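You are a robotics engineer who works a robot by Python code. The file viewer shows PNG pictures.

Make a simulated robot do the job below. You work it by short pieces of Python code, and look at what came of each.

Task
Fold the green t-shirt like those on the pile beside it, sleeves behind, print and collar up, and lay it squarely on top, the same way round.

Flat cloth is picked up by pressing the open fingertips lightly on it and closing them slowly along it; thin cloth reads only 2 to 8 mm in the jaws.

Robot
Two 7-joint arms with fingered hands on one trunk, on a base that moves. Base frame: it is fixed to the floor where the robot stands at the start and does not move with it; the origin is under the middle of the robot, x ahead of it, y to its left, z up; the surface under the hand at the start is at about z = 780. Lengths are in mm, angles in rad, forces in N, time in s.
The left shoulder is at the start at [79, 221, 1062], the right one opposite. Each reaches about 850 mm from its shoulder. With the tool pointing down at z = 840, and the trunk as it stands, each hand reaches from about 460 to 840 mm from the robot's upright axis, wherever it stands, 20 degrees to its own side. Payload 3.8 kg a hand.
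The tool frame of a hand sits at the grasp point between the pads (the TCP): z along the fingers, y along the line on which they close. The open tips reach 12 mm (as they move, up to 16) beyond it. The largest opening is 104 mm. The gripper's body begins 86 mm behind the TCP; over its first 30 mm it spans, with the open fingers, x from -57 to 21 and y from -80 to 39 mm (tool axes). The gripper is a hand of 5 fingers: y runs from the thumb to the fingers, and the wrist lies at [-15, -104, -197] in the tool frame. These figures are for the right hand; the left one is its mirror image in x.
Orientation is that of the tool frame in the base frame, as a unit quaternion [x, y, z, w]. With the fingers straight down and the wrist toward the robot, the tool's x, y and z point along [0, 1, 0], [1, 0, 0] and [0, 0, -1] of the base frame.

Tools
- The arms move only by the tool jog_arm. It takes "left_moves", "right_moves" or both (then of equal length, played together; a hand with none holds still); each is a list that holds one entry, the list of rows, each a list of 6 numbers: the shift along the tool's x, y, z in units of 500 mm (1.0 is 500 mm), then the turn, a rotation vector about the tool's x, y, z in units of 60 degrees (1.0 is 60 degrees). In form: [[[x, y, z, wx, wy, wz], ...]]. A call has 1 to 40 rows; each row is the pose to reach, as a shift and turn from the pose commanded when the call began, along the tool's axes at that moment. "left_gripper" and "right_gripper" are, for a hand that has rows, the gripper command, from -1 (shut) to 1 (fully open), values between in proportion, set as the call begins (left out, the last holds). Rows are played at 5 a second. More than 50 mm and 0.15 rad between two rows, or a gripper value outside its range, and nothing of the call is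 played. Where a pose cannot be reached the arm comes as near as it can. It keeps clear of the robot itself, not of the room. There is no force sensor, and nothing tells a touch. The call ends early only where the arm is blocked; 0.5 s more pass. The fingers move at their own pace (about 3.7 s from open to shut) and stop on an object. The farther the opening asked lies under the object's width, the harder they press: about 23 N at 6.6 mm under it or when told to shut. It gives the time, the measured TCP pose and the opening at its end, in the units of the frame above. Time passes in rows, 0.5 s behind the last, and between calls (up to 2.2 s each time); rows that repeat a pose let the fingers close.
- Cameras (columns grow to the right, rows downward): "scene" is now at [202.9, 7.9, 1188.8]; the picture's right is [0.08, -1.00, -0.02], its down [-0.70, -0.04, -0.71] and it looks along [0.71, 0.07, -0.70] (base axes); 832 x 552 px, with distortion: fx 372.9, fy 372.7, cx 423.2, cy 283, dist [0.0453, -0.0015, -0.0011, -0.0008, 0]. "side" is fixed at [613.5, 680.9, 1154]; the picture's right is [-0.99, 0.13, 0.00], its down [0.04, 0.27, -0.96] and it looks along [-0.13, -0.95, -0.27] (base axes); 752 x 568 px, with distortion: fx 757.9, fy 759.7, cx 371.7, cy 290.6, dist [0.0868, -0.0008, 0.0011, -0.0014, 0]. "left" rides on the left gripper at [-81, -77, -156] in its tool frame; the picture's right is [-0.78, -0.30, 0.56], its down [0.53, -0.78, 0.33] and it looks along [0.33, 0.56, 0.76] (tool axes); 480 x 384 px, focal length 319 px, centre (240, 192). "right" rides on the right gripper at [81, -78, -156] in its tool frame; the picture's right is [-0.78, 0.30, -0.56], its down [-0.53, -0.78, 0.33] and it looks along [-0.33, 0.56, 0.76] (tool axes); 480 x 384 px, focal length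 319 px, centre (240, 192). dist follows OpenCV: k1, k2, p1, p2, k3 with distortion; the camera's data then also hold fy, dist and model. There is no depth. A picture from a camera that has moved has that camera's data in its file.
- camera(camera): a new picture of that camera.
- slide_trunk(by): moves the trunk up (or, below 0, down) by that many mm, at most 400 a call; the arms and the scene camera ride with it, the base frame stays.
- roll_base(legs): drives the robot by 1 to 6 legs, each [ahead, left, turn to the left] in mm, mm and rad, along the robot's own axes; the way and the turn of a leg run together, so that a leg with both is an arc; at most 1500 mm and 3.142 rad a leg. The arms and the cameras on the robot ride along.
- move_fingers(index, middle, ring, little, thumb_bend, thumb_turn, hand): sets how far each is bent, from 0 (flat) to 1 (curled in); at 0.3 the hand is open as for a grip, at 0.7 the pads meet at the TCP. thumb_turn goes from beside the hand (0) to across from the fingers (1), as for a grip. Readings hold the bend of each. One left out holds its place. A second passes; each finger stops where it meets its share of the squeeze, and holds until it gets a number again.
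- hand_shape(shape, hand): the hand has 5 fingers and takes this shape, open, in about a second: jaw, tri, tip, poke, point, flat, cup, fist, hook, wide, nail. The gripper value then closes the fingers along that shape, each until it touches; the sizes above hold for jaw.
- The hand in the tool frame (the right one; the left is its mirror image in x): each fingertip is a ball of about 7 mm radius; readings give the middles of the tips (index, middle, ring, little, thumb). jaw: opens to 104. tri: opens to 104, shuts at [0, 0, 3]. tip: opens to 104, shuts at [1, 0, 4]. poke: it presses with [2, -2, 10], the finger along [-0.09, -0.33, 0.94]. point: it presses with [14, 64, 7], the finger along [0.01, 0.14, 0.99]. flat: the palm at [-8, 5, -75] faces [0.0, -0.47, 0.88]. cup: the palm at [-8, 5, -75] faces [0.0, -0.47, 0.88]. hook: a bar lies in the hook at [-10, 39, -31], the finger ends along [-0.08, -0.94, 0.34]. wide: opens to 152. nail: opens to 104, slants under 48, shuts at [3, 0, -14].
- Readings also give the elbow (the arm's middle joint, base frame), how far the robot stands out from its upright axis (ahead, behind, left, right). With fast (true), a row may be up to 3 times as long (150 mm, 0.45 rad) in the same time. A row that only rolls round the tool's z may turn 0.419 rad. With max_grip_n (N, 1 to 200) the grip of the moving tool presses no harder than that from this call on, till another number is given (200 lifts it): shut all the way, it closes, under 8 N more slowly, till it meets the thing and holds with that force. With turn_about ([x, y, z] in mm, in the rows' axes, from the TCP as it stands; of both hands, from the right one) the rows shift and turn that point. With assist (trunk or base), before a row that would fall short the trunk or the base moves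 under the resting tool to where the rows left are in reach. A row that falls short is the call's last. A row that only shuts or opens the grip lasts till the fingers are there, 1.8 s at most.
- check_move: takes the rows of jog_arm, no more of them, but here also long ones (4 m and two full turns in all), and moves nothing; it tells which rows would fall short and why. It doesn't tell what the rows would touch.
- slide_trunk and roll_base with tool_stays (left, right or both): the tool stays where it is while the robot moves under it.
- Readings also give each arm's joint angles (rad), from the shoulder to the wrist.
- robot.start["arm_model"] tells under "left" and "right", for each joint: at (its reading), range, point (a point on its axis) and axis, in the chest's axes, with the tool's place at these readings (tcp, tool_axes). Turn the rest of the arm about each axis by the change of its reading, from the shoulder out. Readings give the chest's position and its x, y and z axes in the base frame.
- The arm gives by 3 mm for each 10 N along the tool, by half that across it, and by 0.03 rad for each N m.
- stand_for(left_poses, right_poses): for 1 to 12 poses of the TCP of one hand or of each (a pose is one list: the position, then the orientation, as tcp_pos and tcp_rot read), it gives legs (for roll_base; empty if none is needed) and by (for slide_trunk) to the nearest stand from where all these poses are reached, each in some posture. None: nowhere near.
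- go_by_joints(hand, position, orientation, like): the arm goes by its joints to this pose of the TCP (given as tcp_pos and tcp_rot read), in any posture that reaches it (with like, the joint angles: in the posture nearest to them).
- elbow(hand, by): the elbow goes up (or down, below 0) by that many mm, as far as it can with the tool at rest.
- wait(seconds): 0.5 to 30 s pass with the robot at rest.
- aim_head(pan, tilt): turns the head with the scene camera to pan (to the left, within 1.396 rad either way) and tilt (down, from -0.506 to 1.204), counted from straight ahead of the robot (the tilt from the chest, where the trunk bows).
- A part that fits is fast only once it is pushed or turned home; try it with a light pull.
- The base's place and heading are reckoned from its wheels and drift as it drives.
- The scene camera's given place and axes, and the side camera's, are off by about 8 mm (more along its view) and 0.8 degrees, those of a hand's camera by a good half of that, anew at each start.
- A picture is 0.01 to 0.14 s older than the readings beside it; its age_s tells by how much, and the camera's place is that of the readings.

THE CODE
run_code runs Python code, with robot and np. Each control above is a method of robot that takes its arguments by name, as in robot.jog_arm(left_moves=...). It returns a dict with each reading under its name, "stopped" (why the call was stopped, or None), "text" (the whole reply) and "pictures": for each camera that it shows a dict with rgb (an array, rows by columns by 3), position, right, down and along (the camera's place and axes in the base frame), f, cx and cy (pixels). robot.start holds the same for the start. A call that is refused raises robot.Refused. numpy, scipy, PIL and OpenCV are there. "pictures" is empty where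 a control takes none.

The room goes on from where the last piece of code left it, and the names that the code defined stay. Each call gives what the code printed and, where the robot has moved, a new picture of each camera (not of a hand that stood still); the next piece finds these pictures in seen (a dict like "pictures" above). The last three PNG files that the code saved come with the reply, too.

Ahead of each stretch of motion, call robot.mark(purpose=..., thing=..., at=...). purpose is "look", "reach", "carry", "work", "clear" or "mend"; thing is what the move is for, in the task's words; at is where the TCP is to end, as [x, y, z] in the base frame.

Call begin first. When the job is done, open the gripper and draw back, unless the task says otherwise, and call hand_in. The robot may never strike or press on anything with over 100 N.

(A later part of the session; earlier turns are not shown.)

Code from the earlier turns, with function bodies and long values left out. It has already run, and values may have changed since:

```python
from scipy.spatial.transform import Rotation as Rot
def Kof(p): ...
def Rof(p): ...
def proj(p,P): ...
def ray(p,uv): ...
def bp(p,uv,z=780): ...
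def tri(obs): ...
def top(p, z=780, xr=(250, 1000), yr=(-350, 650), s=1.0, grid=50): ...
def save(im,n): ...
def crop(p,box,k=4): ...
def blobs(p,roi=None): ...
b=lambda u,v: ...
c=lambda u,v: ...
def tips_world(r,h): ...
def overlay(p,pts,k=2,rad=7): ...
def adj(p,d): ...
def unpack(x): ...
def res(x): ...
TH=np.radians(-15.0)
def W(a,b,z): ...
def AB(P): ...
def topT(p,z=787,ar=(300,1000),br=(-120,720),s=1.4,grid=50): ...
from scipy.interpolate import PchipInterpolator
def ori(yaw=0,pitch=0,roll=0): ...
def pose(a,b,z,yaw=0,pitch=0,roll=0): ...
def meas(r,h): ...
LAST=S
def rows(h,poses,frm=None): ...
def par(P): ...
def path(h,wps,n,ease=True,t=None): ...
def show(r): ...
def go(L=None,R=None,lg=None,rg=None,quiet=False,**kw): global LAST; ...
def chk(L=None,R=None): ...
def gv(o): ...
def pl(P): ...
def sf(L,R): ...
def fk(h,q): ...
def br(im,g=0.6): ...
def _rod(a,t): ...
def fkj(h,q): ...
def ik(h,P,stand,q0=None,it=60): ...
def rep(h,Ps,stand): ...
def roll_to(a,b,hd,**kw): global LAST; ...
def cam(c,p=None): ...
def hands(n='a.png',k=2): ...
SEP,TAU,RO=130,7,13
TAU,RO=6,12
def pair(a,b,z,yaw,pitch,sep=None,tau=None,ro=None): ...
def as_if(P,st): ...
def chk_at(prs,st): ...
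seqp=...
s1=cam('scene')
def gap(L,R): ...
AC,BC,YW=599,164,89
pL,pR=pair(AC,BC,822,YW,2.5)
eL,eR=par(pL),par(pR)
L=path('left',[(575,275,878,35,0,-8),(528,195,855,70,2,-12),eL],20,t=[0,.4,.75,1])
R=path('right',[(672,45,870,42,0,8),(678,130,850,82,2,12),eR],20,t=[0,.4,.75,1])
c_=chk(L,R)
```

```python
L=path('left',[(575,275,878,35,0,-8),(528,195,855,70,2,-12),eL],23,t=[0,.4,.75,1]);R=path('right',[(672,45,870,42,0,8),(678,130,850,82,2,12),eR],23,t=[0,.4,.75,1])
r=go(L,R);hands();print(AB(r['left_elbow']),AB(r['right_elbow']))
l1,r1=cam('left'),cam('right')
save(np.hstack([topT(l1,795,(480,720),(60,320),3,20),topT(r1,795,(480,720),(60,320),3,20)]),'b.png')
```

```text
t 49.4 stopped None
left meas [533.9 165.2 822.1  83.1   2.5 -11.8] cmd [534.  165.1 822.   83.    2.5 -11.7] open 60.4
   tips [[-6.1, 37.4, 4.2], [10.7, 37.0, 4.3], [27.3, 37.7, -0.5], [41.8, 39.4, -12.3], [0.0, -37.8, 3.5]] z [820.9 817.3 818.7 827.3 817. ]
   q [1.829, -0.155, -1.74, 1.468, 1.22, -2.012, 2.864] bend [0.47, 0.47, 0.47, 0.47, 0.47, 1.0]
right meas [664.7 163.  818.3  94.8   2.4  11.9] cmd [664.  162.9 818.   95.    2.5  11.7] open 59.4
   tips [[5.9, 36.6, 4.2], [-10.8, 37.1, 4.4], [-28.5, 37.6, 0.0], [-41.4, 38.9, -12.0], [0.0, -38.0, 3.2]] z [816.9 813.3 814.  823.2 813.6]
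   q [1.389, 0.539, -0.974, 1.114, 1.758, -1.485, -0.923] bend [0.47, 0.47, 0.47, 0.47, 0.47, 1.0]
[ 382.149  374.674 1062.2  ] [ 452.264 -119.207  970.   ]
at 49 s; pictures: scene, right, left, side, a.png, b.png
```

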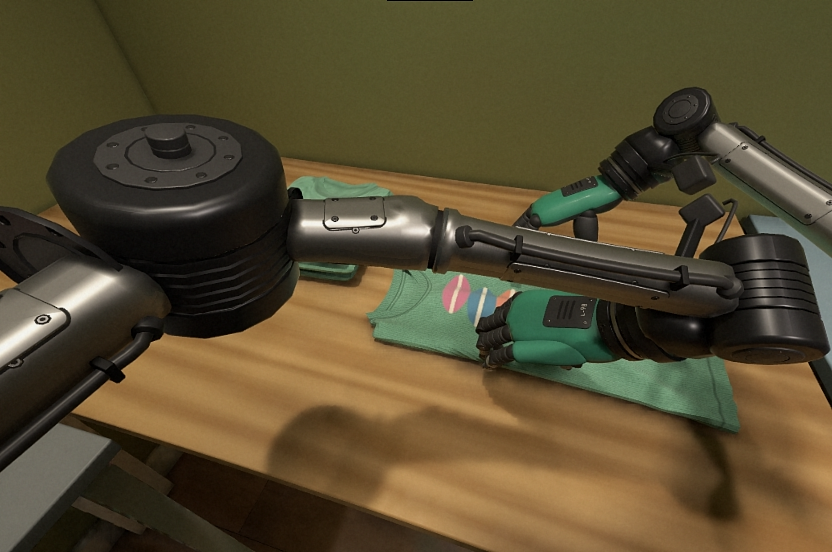

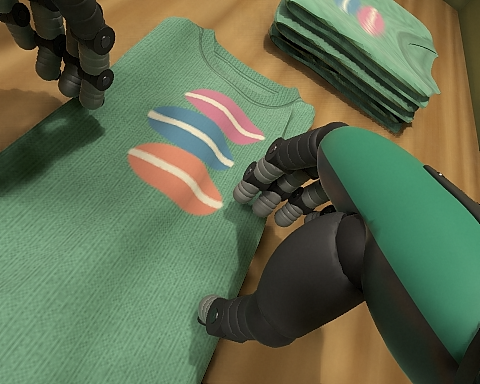

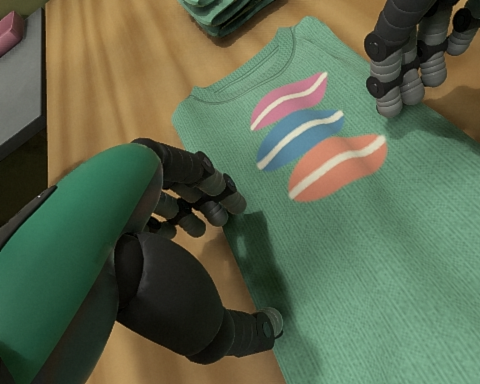

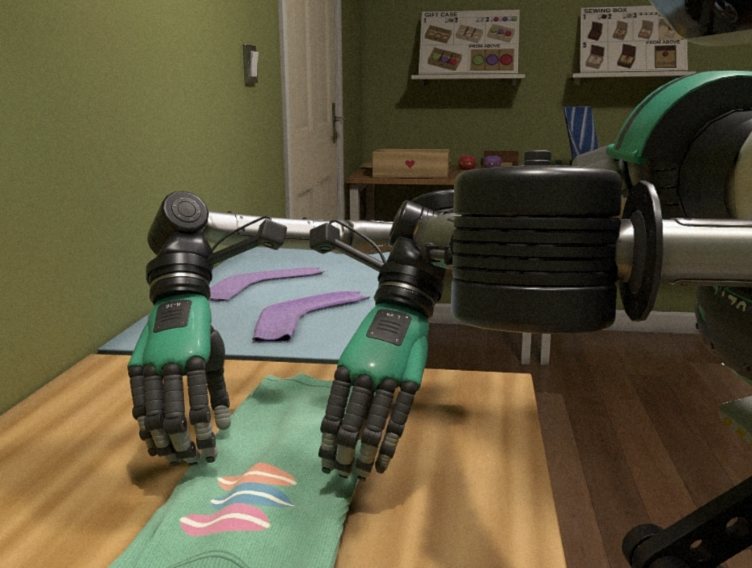

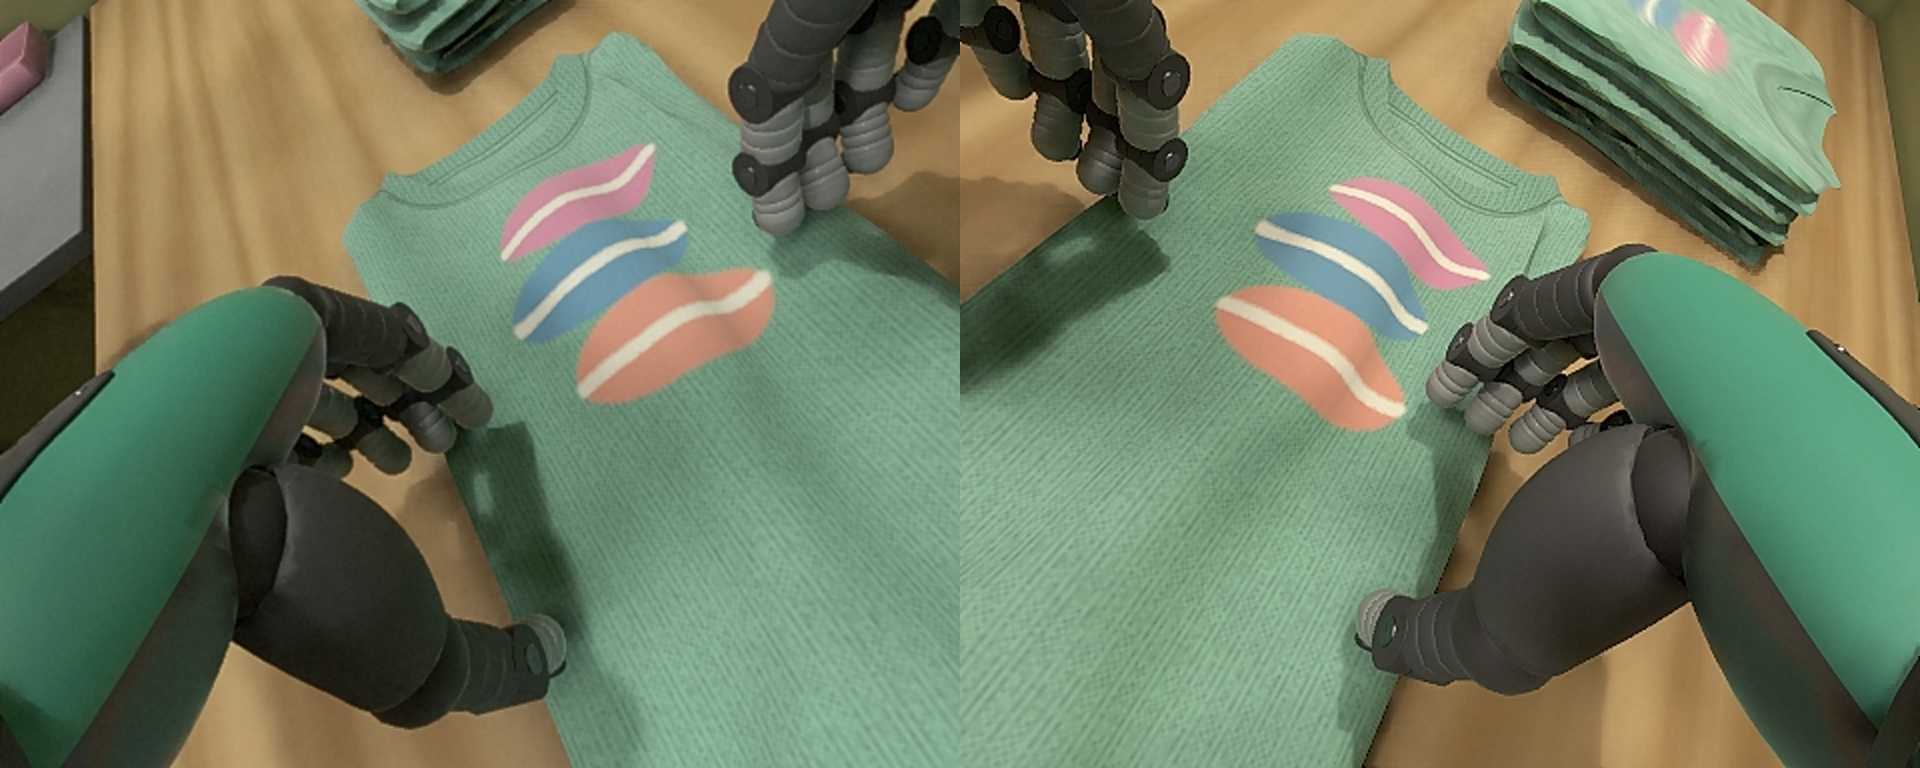

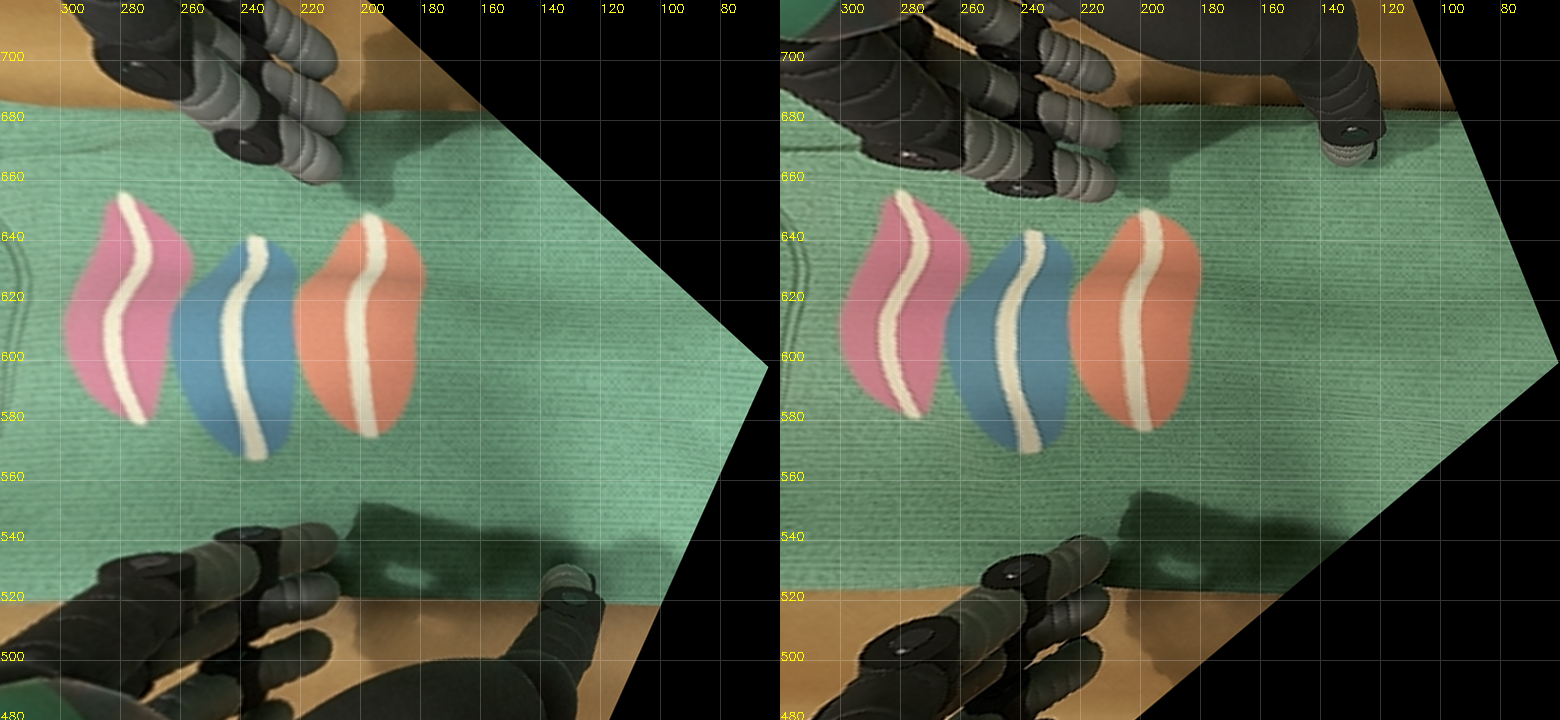

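```python
SEP,RO=117,13.5;AC=600.5
def pr2(a,b,z,yaw,pitch,dz=-4,**k):
    l,r_=pair(a,b,z,yaw,pitch,**k);return l,(r_[0]+[0,0,dz],r_[1])
pL,pR=pr2(AC,BC,799,YW,2.7)
L=path('left',[par(pL)],5);R=path('right',[par(pR)],5)
print(gap(L,R));c_=chk(L,R)
if 'every row' in c_['text']: r=go(L,R)
```

```text
[13. 12. 11. 10.  9.]
every row is in reach
left fingertips at the last pose, as now bent (base frame): [[587.0, 52.0, 799.0], [571.0, 58.0, 795.0], [555.0, 64.0, 795.0], [541.0, 73.0, 803.0], [552.0, -16.0, 794.0]]
right fingertips at the last pose, as now bent (base frame): [[679.0, 25.0, 795.0], [695.0, 22.0, 791.0], [712.0, 19.0, 791.0], [728.0, 18.0, 800.0], [671.0, -50.0, 791.0]]
t 50.9 stopped None
left meas [541.6 165.1 799.6  83.    2.8 -13.5] cmd [542.  165.  799.   83.    2.7 -13.2] open 60.4
   tips [[-6.1, 37.4, 4.2], [10.7, 37.0, 4.3], [27.3, 37.7, -0.5], [41.8, 39.4, -12.3], [0.0, -37.8, 3.5]] z [798.7 794.7 795.5 803.7 794.4]
   q [1.749, -0.159, -1.738, 1.44, 1.108, -2.011, 2.857] bend [0.47, 0.47, 0.47, 0.47, 0.47, 1.0]
right meas [659.5 162.8 796.   94.8   2.6  13. ] cmd [659.  163.  795.   95.    2.7  13.2] open 59.2
   tips [[5.9, 36.6, 4.2], [-10.8, 37.1, 4.4], [-28.5, 37.6, 0.0], [-41.4, 38.9, -12.0], [0.0, -38.0, 3.2]] z [794.9 791.  791.3 800.2 791.1]
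   q [1.353, 0.536, -0.976, 1.105, 1.758, -1.47, -0.944] bend [0.47, 0.47, 0.47, 0.47, 0.47, 1.0]
at 51 s; pictures: scene, right, left, side
```

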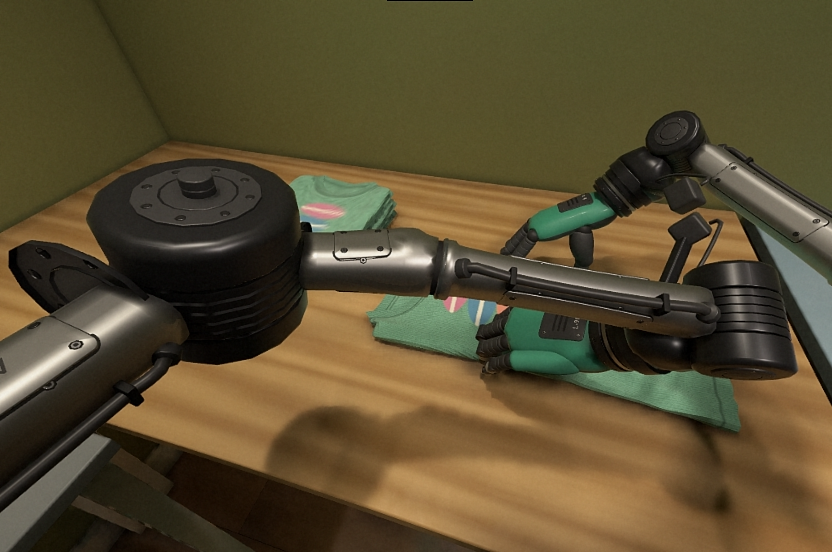

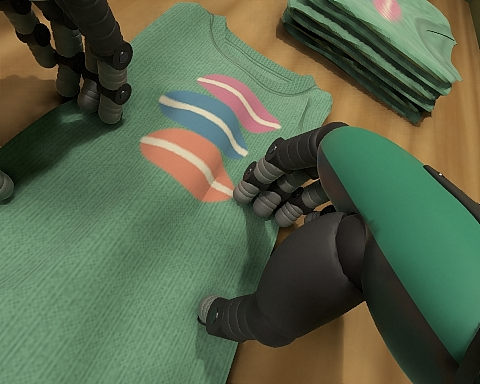

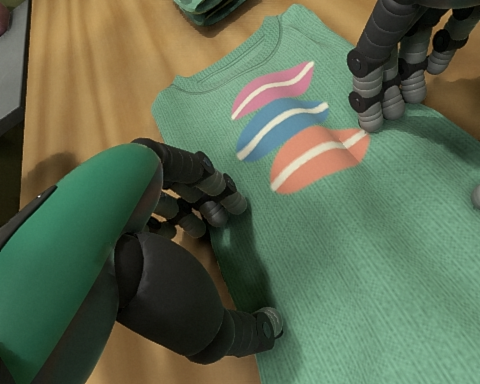

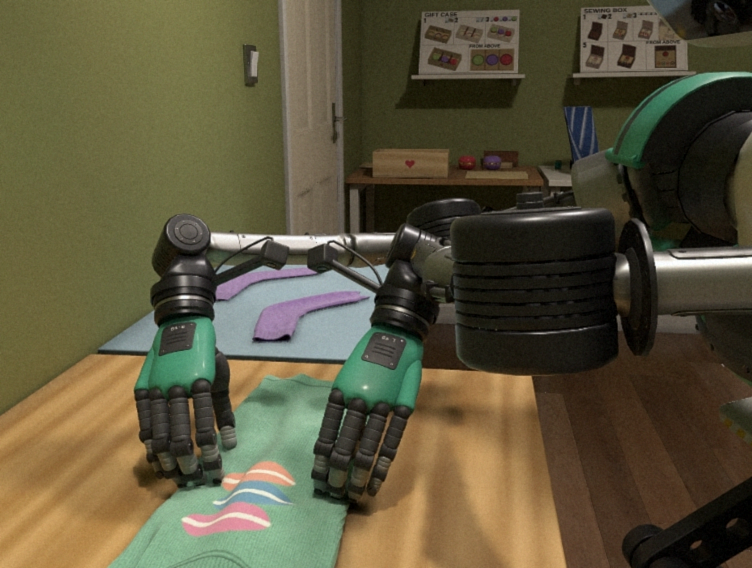

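```python
pL,pR=pr2(AC,BC,795.5,YW,2.7,dz=-3.5)
r=go([pL],[pR])
```

```text
t 51.3 stopped None
left meas [541.  165.  798.8  83.1   2.5 -13.7] cmd [542.  165.  795.5  83.    2.7 -13.2] open 60.4
   tips [[-6.1, 37.4, 4.2], [10.7, 37.0, 4.3], [27.3, 37.7, -0.5], [41.8, 39.4, -12.3], [0.0, -37.8, 3.5]] z [797.8 793.7 794.5 802.6 793.7]
   q [1.745, -0.159, -1.74, 1.44, 1.105, -2.007, 2.859] bend [0.47, 0.47, 0.47, 0.47, 0.47, 0.99]
right meas [658.5 163.4 794.1  94.8   2.6  13. ] cmd [659.  163.  792.   95.    2.7  13.2] open 59.2
   tips [[5.9, 36.6, 4.2], [-10.8, 37.1, 4.4], [-28.5, 37.6, 0.0], [-41.4, 38.9, -12.0], [0.0, -38.0, 3.2]] z [793.  789.1 789.4 798.3 789.2]
   q [1.349, 0.532, -0.976, 1.101, 1.756, -1.466, -0.946] bend [0.47, 0.47, 0.47, 0.47, 0.47, 1.0]
at 51 s; pictures: scene, side
```

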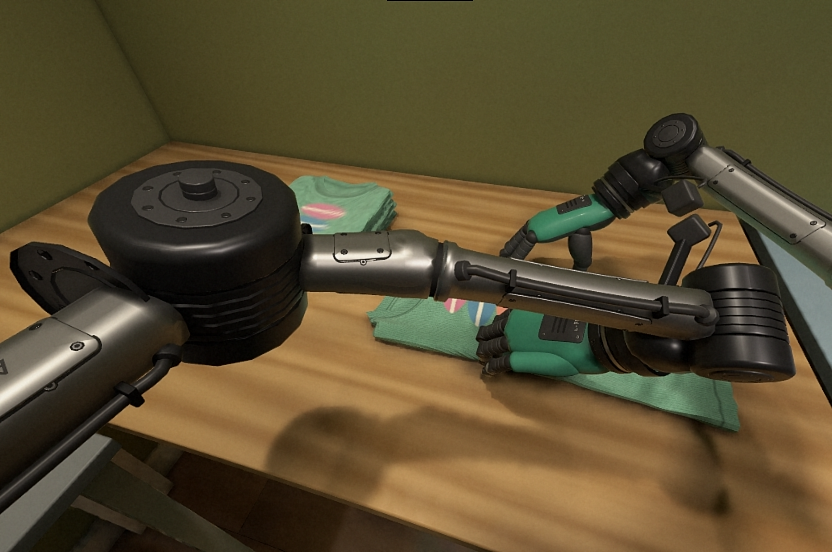

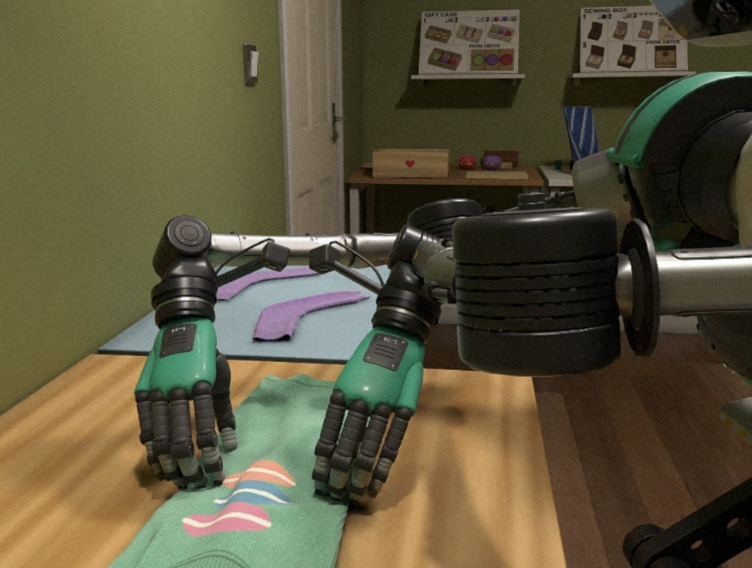

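```python
ps=[2.7,2.9,3.1,3.4,3.8,4.3,4.9,5.5,6,6,6]
PR=[pr2(AC,BC,795.5,YW,p,dz=-4.3) for p in ps];L=[p[0] for p in PR];R=[p[1] for p in PR]
c_=chk(L,R)
if 'every row' in c_['text']:
    robot.mark(purpose='work',thing='green t-shirt, pinch the middle of the strip',at=list(map(float,L[-1][0])))
    r=go(L,R,lg=-1,rg=-1);hands()
```

```text
every row is in reach
left fingertips at the last pose, as now bent (base frame): [[587.0, 52.0, 797.0], [571.0, 58.0, 793.0], [555.0, 64.0, 793.0], [540.0, 72.0, 802.0], [553.0, -16.0, 789.0]]
right fingertips at the last pose, as now bent (base frame): [[679.0, 25.0, 793.0], [695.0, 22.0, 789.0], [712.0, 19.0, 790.0], [728.0, 18.0, 798.0], [672.0, -50.0, 785.0]]
t 54.2 stopped None
left meas [541.7 166.  800.   83.1   5.7 -13.2] cmd [542.  165.  795.5  83.    6.  -12.9] open 0.0
   tips [[-7.5, 1.2, 4.1], [11.6, 4.9, 5.1], [28.6, -0.3, 0.8], [41.9, 1.9, -12.2], [-1.2, -18.4, 3.7]] z [797.8 792.9 792.7 802.5 794.9]
   q [1.773, -0.202, -1.785, 1.395, 1.134, -2.014, 2.848] bend [0.7, 0.7, 0.71, 0.72, 0.67, 1.0]
right meas [658.1 165.  795.2  94.9   6.2  12.8] cmd [659.  163.  791.2  95.    6.   12.9] open 0.0
   tips [[6.5, 5.8, 5.2], [-10.6, 3.8, 5.0], [-27.7, 0.4, -0.1], [-42.9, 1.8, -11.7], [0.6, -17.6, 4.2]] z [792.2 788.4 789.2 797.3 789.4]
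   q [1.319, 0.541, -0.946, 1.1, 1.791, -1.45, -0.988] bend [0.67, 0.7, 0.72, 0.72, 0.68, 1.0]
at 55 s; pictures: scene, right, left, side, a.png
```

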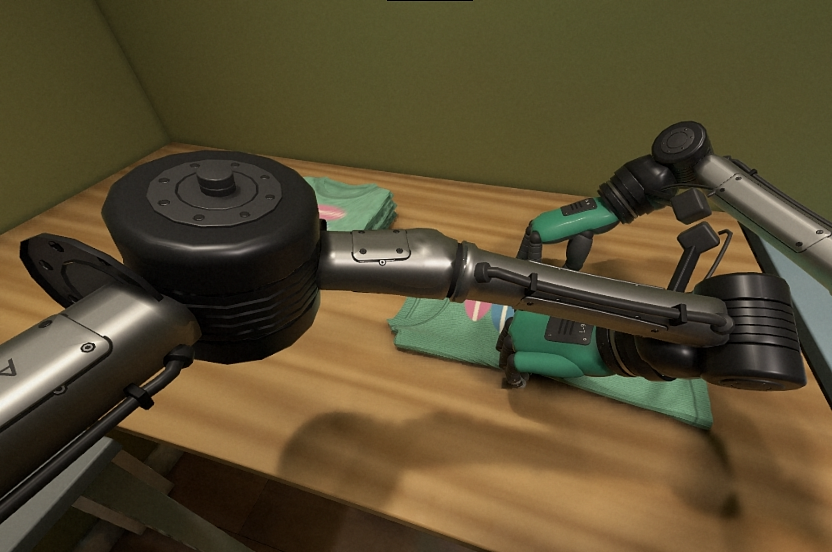

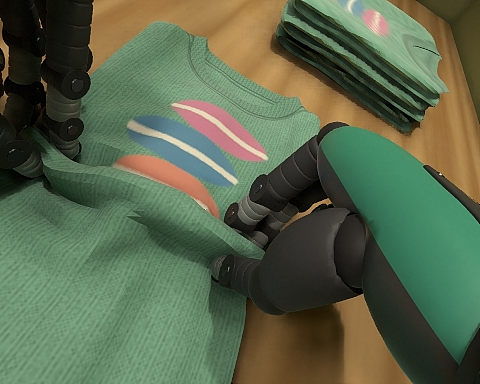

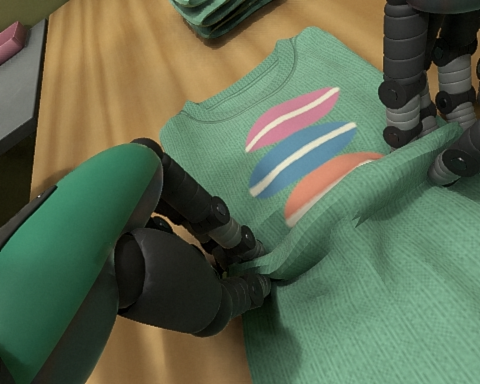

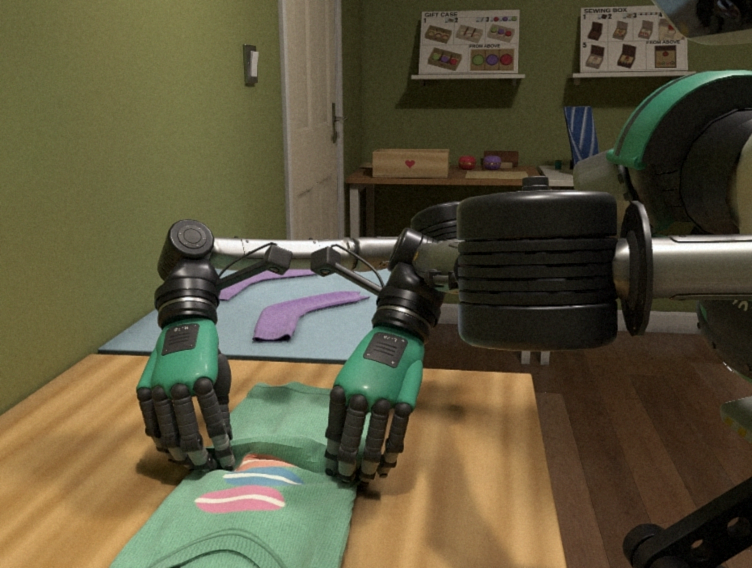

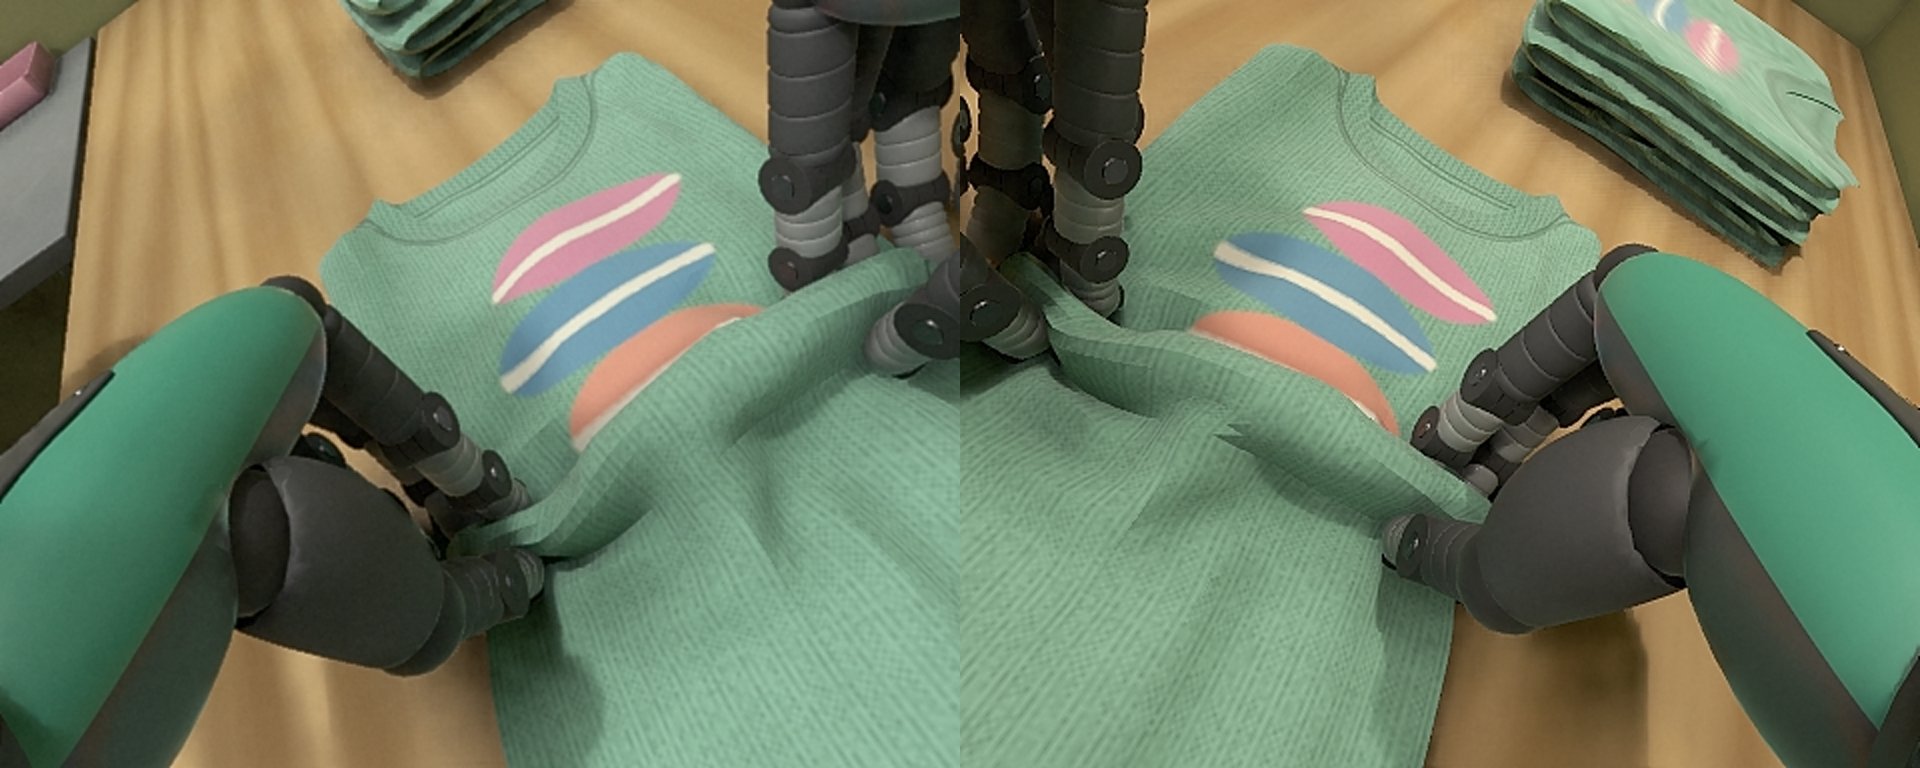

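```python
def ppath(start,wps,n,ease=True,t=None):
    # rows of (a,b,z,yaw,pitch,sep) for the two hands as a pair
    Wp=np.array([start]+list(wps),float)
    if t is None:
        d=np.linalg.norm(np.diff(Wp,axis=0)*[1,1,1,3,3,1],axis=1)+1e-6;t=np.r_[0,np.cumsum(d)]/d.sum()
    s=np.arange(1,n+1)/n
    if ease: s=0.35*s+0.65*(1-np.cos(np.pi*s))/2
    PR=[pr2(*w[:5],sep=w[5]) for w in PchipInterpolator(t,Wp)(s)]
    return [p[0] for p in PR],[p[1] for p in PR]
CUR=(AC,BC,795.5,YW,6,117)
wps=[(AC,BC,830,YW,4,119),(AC,BC+2,920,YW,2,121),(AC+3,BC+8,1010,82,2,121)]
L,R=ppath(CUR,wps,16);c_=chk(L,R)
if 'every row' in c_['text']:
    robot.mark(purpose='work',thing='green t-shirt, lift by the middle to fold it in half',at=list(map(float,L[-1][0])))
    r=go(L,R);CUR=wps[-1];hands();print(AB(r['left_elbow']),AB(r['right_elbow']))
```

```text
every row is in reach
left fingertips at the last pose, as now bent (base frame): [[579.0, 33.0, 1008.0], [565.0, 42.0, 1004.0], [548.0, 47.0, 1003.0], [534.0, 57.0, 1012.0], [565.0, 20.0, 1007.0]]
right fingertips at the last pose, as now bent (base frame): [[678.0, -6.0, 1003.0], [694.0, -11.0, 999.0], [709.0, -21.0, 1000.0], [726.0, -25.0, 1009.0], [678.0, -26.0, 1002.0]]
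t 58.5 stopped None
left meas [ 543.5  180.3 1009.7   76.     2.1  -13.2] cmd [ 543.6  180.4 1010.    76.     2.   -13.3] open 0.0
   tips [[-6.3, 3.3, 4.2], [11.1, 4.0, 4.0], [28.6, -0.3, 0.8], [41.9, 1.9, -12.2], [-1.8, -15.4, 3.1]] z [1007.2 1003.4 1002.4 1012.1 1006.5]
   q [2.297, -0.049, -1.632, 1.51, 1.52, -2.014, 2.604] bend [0.7, 0.71, 0.71, 0.72, 0.66, 1.0]
right meas [ 663.8  164.5 1006.2   88.2    2.3   13.2] cmd [ 663.4  163.6 1006.    88.     2.    13.3] open 0.0
   tips [[6.3, 5.2, 5.4], [-10.6, 4.5, 5.1], [-27.7, 0.4, -0.1], [-42.9, 1.8, -11.7], [0.6, -13.1, 3.8]] z [1002.6  999.  1000.  1007.8 1002.1]
   q [1.705, 0.524, -0.923, 1.103, 1.833, -1.672, -0.604] bend [0.67, 0.7, 0.72, 0.72, 0.68, 1.0]
[ 349.951  398.244 1196.1  ] [ 468.958 -112.353 1052.1  ]
at 59 s; pictures: scene, right, left, side, a.png
```

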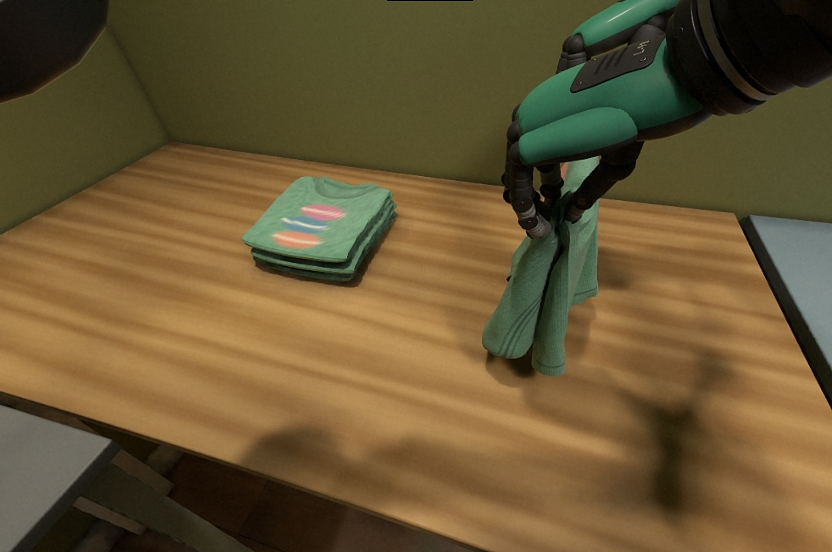

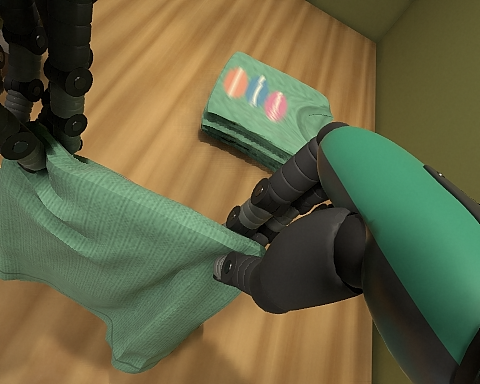

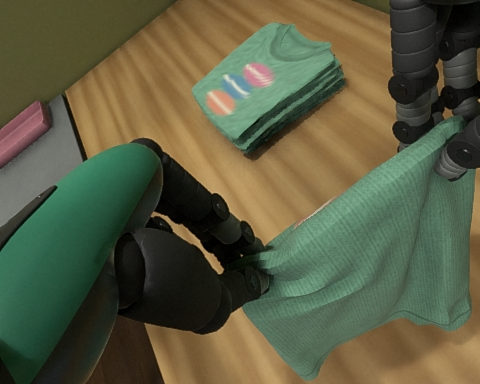

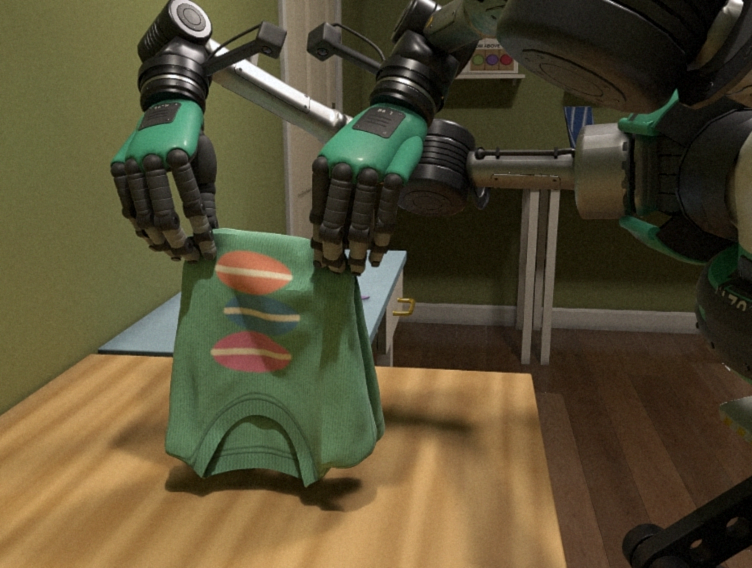

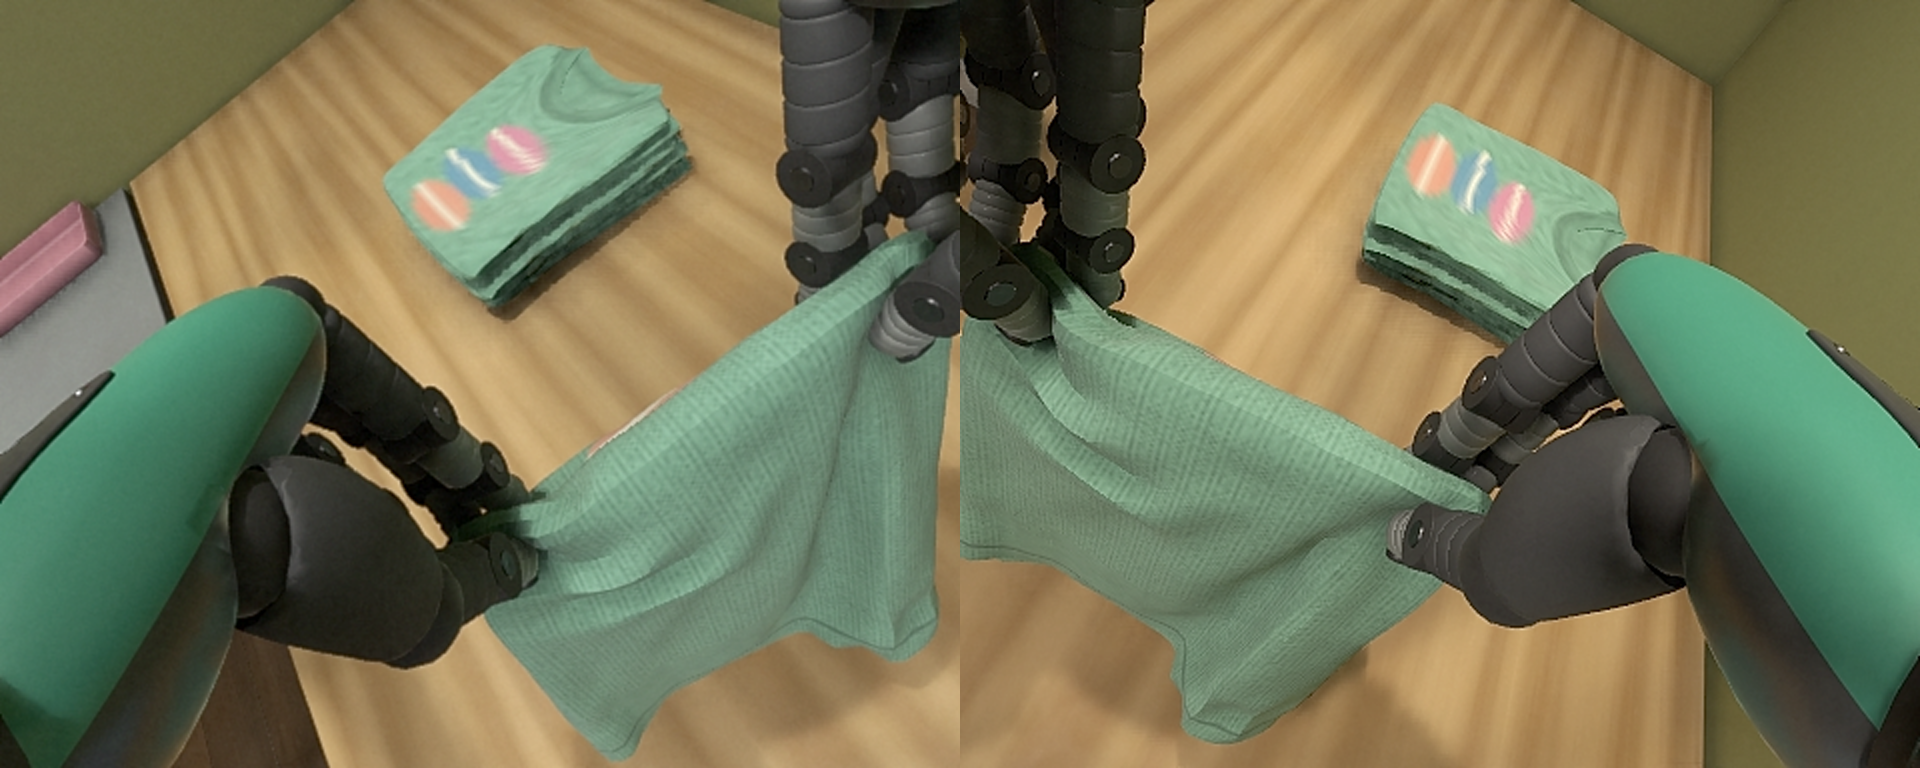

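```python
s1,d1,l1,r1=cam('scene'),cam('side'),cam('left'),cam('right')
for n,o in dict(hemnear=[(s1,(552,374)),(l1,(312,379))],hemfar=[(s1,(596,295)),(l1,(452,330)),(r1,(130,372))],hemmid=[(l1,(405,316)),(r1,(103,318))],colnear=[(s1,(507,280)),(d1,(305,486))],shnear=[(s1,(505,357)),(d1,(352,467))]).items():
    X,e=tri(o);print(n,AB(X),e)
for uv in[(202,477),(305,486),(167,452),(378,440)]:
    v=ray(d1,[uv])[0];o=d1['position'];t=(190-AB(o)[1])/AB(v)[1];print(uv,AB(o+t*v))
save(br(crop(s1,(450,140,650,400),4),.7),'a.png');save(br(crop(d1,(130,200,420,520),3),.7),'b.png')
save(np.hstack([topT(c_,841,(560,860),(400,660),2.4,20) for c_ in(s1,l1,r1)]),'c.png')
```

```text
hemnear [507.282 135.874 814.892] [7.0, 7.0]
hemfar [643.947  94.749 817.551] [1.5, 8.4, 7.2]
hemmid [607.998 122.017 862.142] [2.9, 2.9]
colnear [579.439 218.655 834.264] [33.2, 33.2]
shnear [519.623 195.274 813.918] [1.1, 1.1]
(202, 477) [665.631 190.    792.151]
(305, 486) [566.119 190.    789.282]
(167, 452) [698.355 190.    816.191]
(378, 440) [497.14  190.    840.332]
at 62 s; pictures: a.png, b.png, c.png
```

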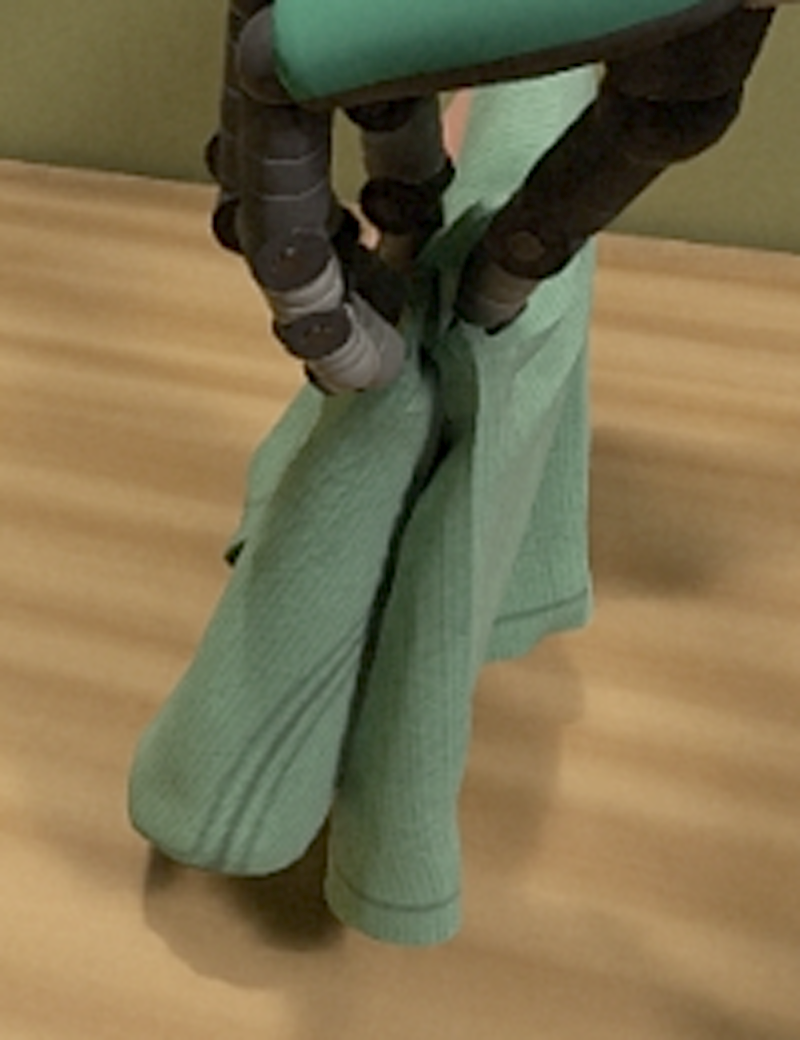

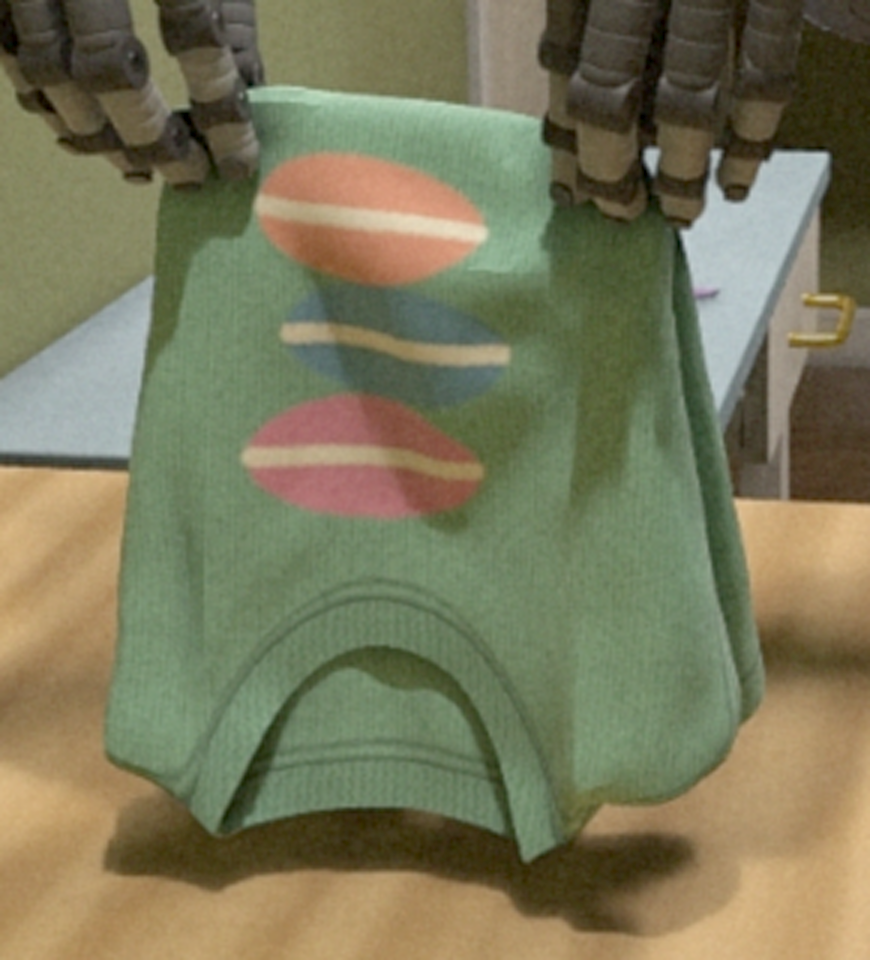

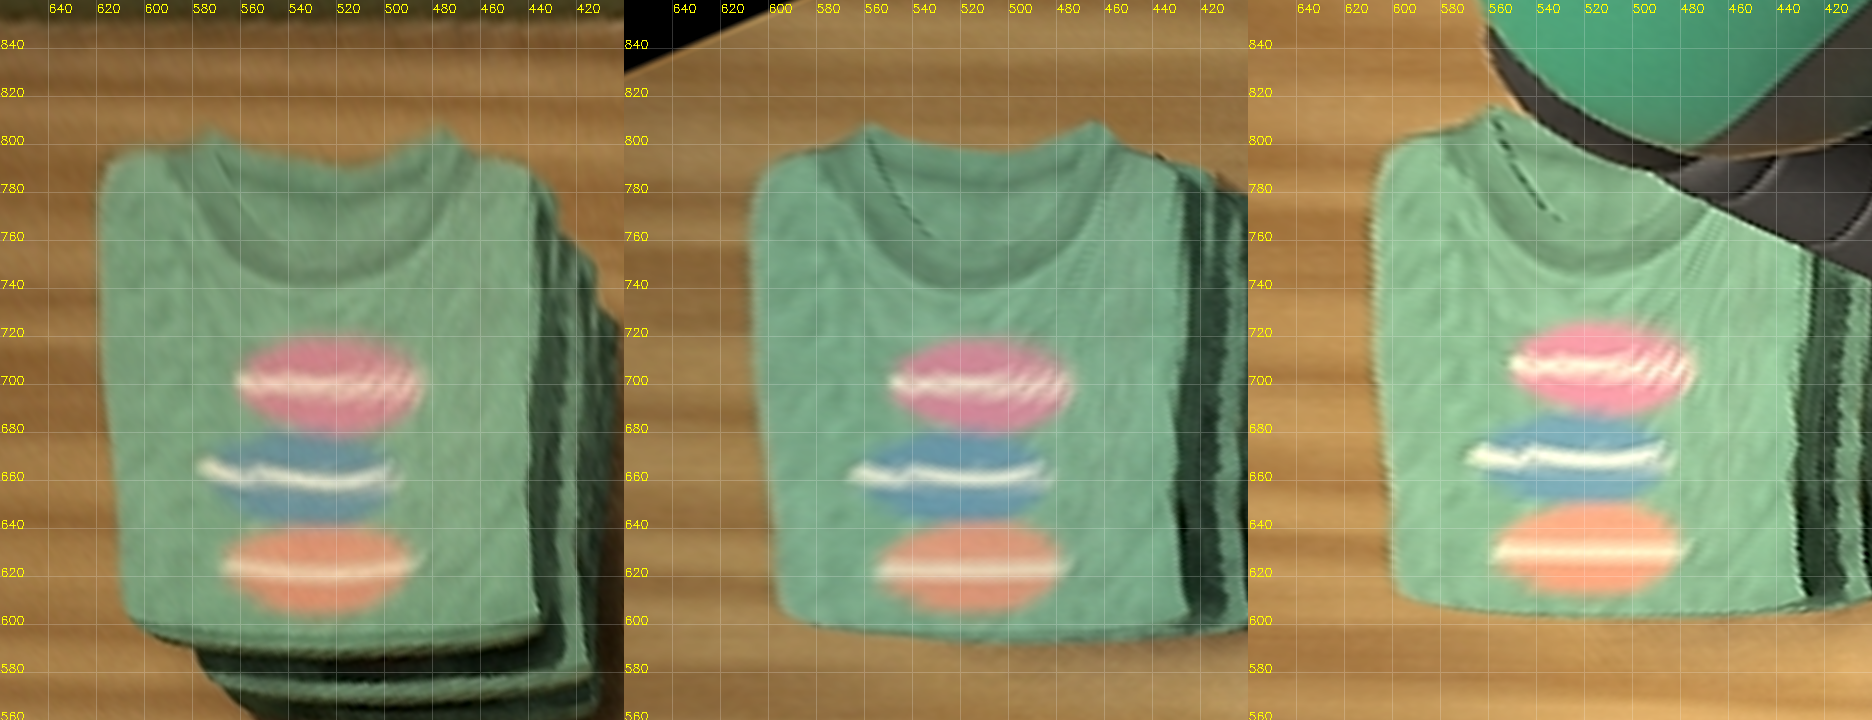

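```python
BP=524
lay=[(835,BP,1062,0,28,121),(835,BP,1028,0,32,121),(770,BP,985,0,35,121),(690,BP,915,0,35,121),(618,BP,868,0,35,121),(595,BP,900,0,20,130)]
for st in[(63,245,11),(63,230,12),(63,260,10)]:
    chk_at([pr2(*w[:5],sep=w[5]) for w in [(640,240,1050,55,10,121),(720,340,1062,22,20,121)]]+[pr2(*w[:5],sep=w[5]) for w in lay],st)
    rep('left',[pr2(*w[:5],sep=w[5])[0] for w in lay],st+(0,));rep('right',[pr2(*w[:5],sep=w[5])[1] for w in lay],st+(0,))
print('grey table',AB(bp(s1,[(110,437),(116,444)],780)),AB(bp(l1,[(63,96),(85,163)],780)))
```

```text
(63, 245, 11) every row is in reach
   left e0 m0.68j4 d602 elz1066 | e0 m0.84j4 d587 elz1034 | e0 m1.13j4 d516 elz988 | e0 m0.76j4 d444 elz971 | e0 m0.52j4 d389 elz985 | e0 m0.52j4 d387 elz1014
   right e0 m0.32j2 d603 elz1097 | e0 m0.40j2 d589 elz1080 | e0 m0.56j2 d531 elz1050 | e0 m0.62j2 d476 elz1003 | e0 m0.52j6 d439 elz954 | e0 m0.48j6 d430 elz1015
(63, 230, 12) every row is in reach
   left e0 m0.56j4 d610 elz1076 | e0 m0.76j4 d595 elz1039 | e0 m1.15j2 d525 elz988 | e0 m0.81j4 d454 elz969 | e0 m0.57j4 d399 elz985 | e0 m0.56j4 d397 elz1010
   right e0 m0.29j2 d608 elz1101 | e0 m0.37j2 d594 elz1082 | e0 m0.53j2 d537 elz1052 | e0 m0.59j2 d483 elz1006 | e0 m0.51j6 d448 elz957 | e0 m0.48j6 d438 elz1018
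(63, 260, 10) every row is in reach
   left e0 m0.77j4 d594 elz1059 | e0 m0.92j2 d579 elz1029 | e0 m1.08j4 d507 elz988 | e0 m0.72j4 d435 elz972 | e0 m0.48j4 d379 elz986 | e0 m0.48j4 d377 elz1016
   right e0 m0.35j2 d598 elz1094 | e0 m0.43j2 d585 elz1078 | e0 m0.58j2 d525 elz1048 | e0 m0.64j2 d469 elz1001 | e0 m0.53j6 d431 elz951 | e0 m0.48j6 d422 elz1012
grey table [[324.494 593.919 780.   ]
 [320.209 581.159 780.   ]] [[ 332.937 1030.411  780.   ]
 [ 332.016  710.182  780.   ]]
at 65 s; pictures: scene, side
```

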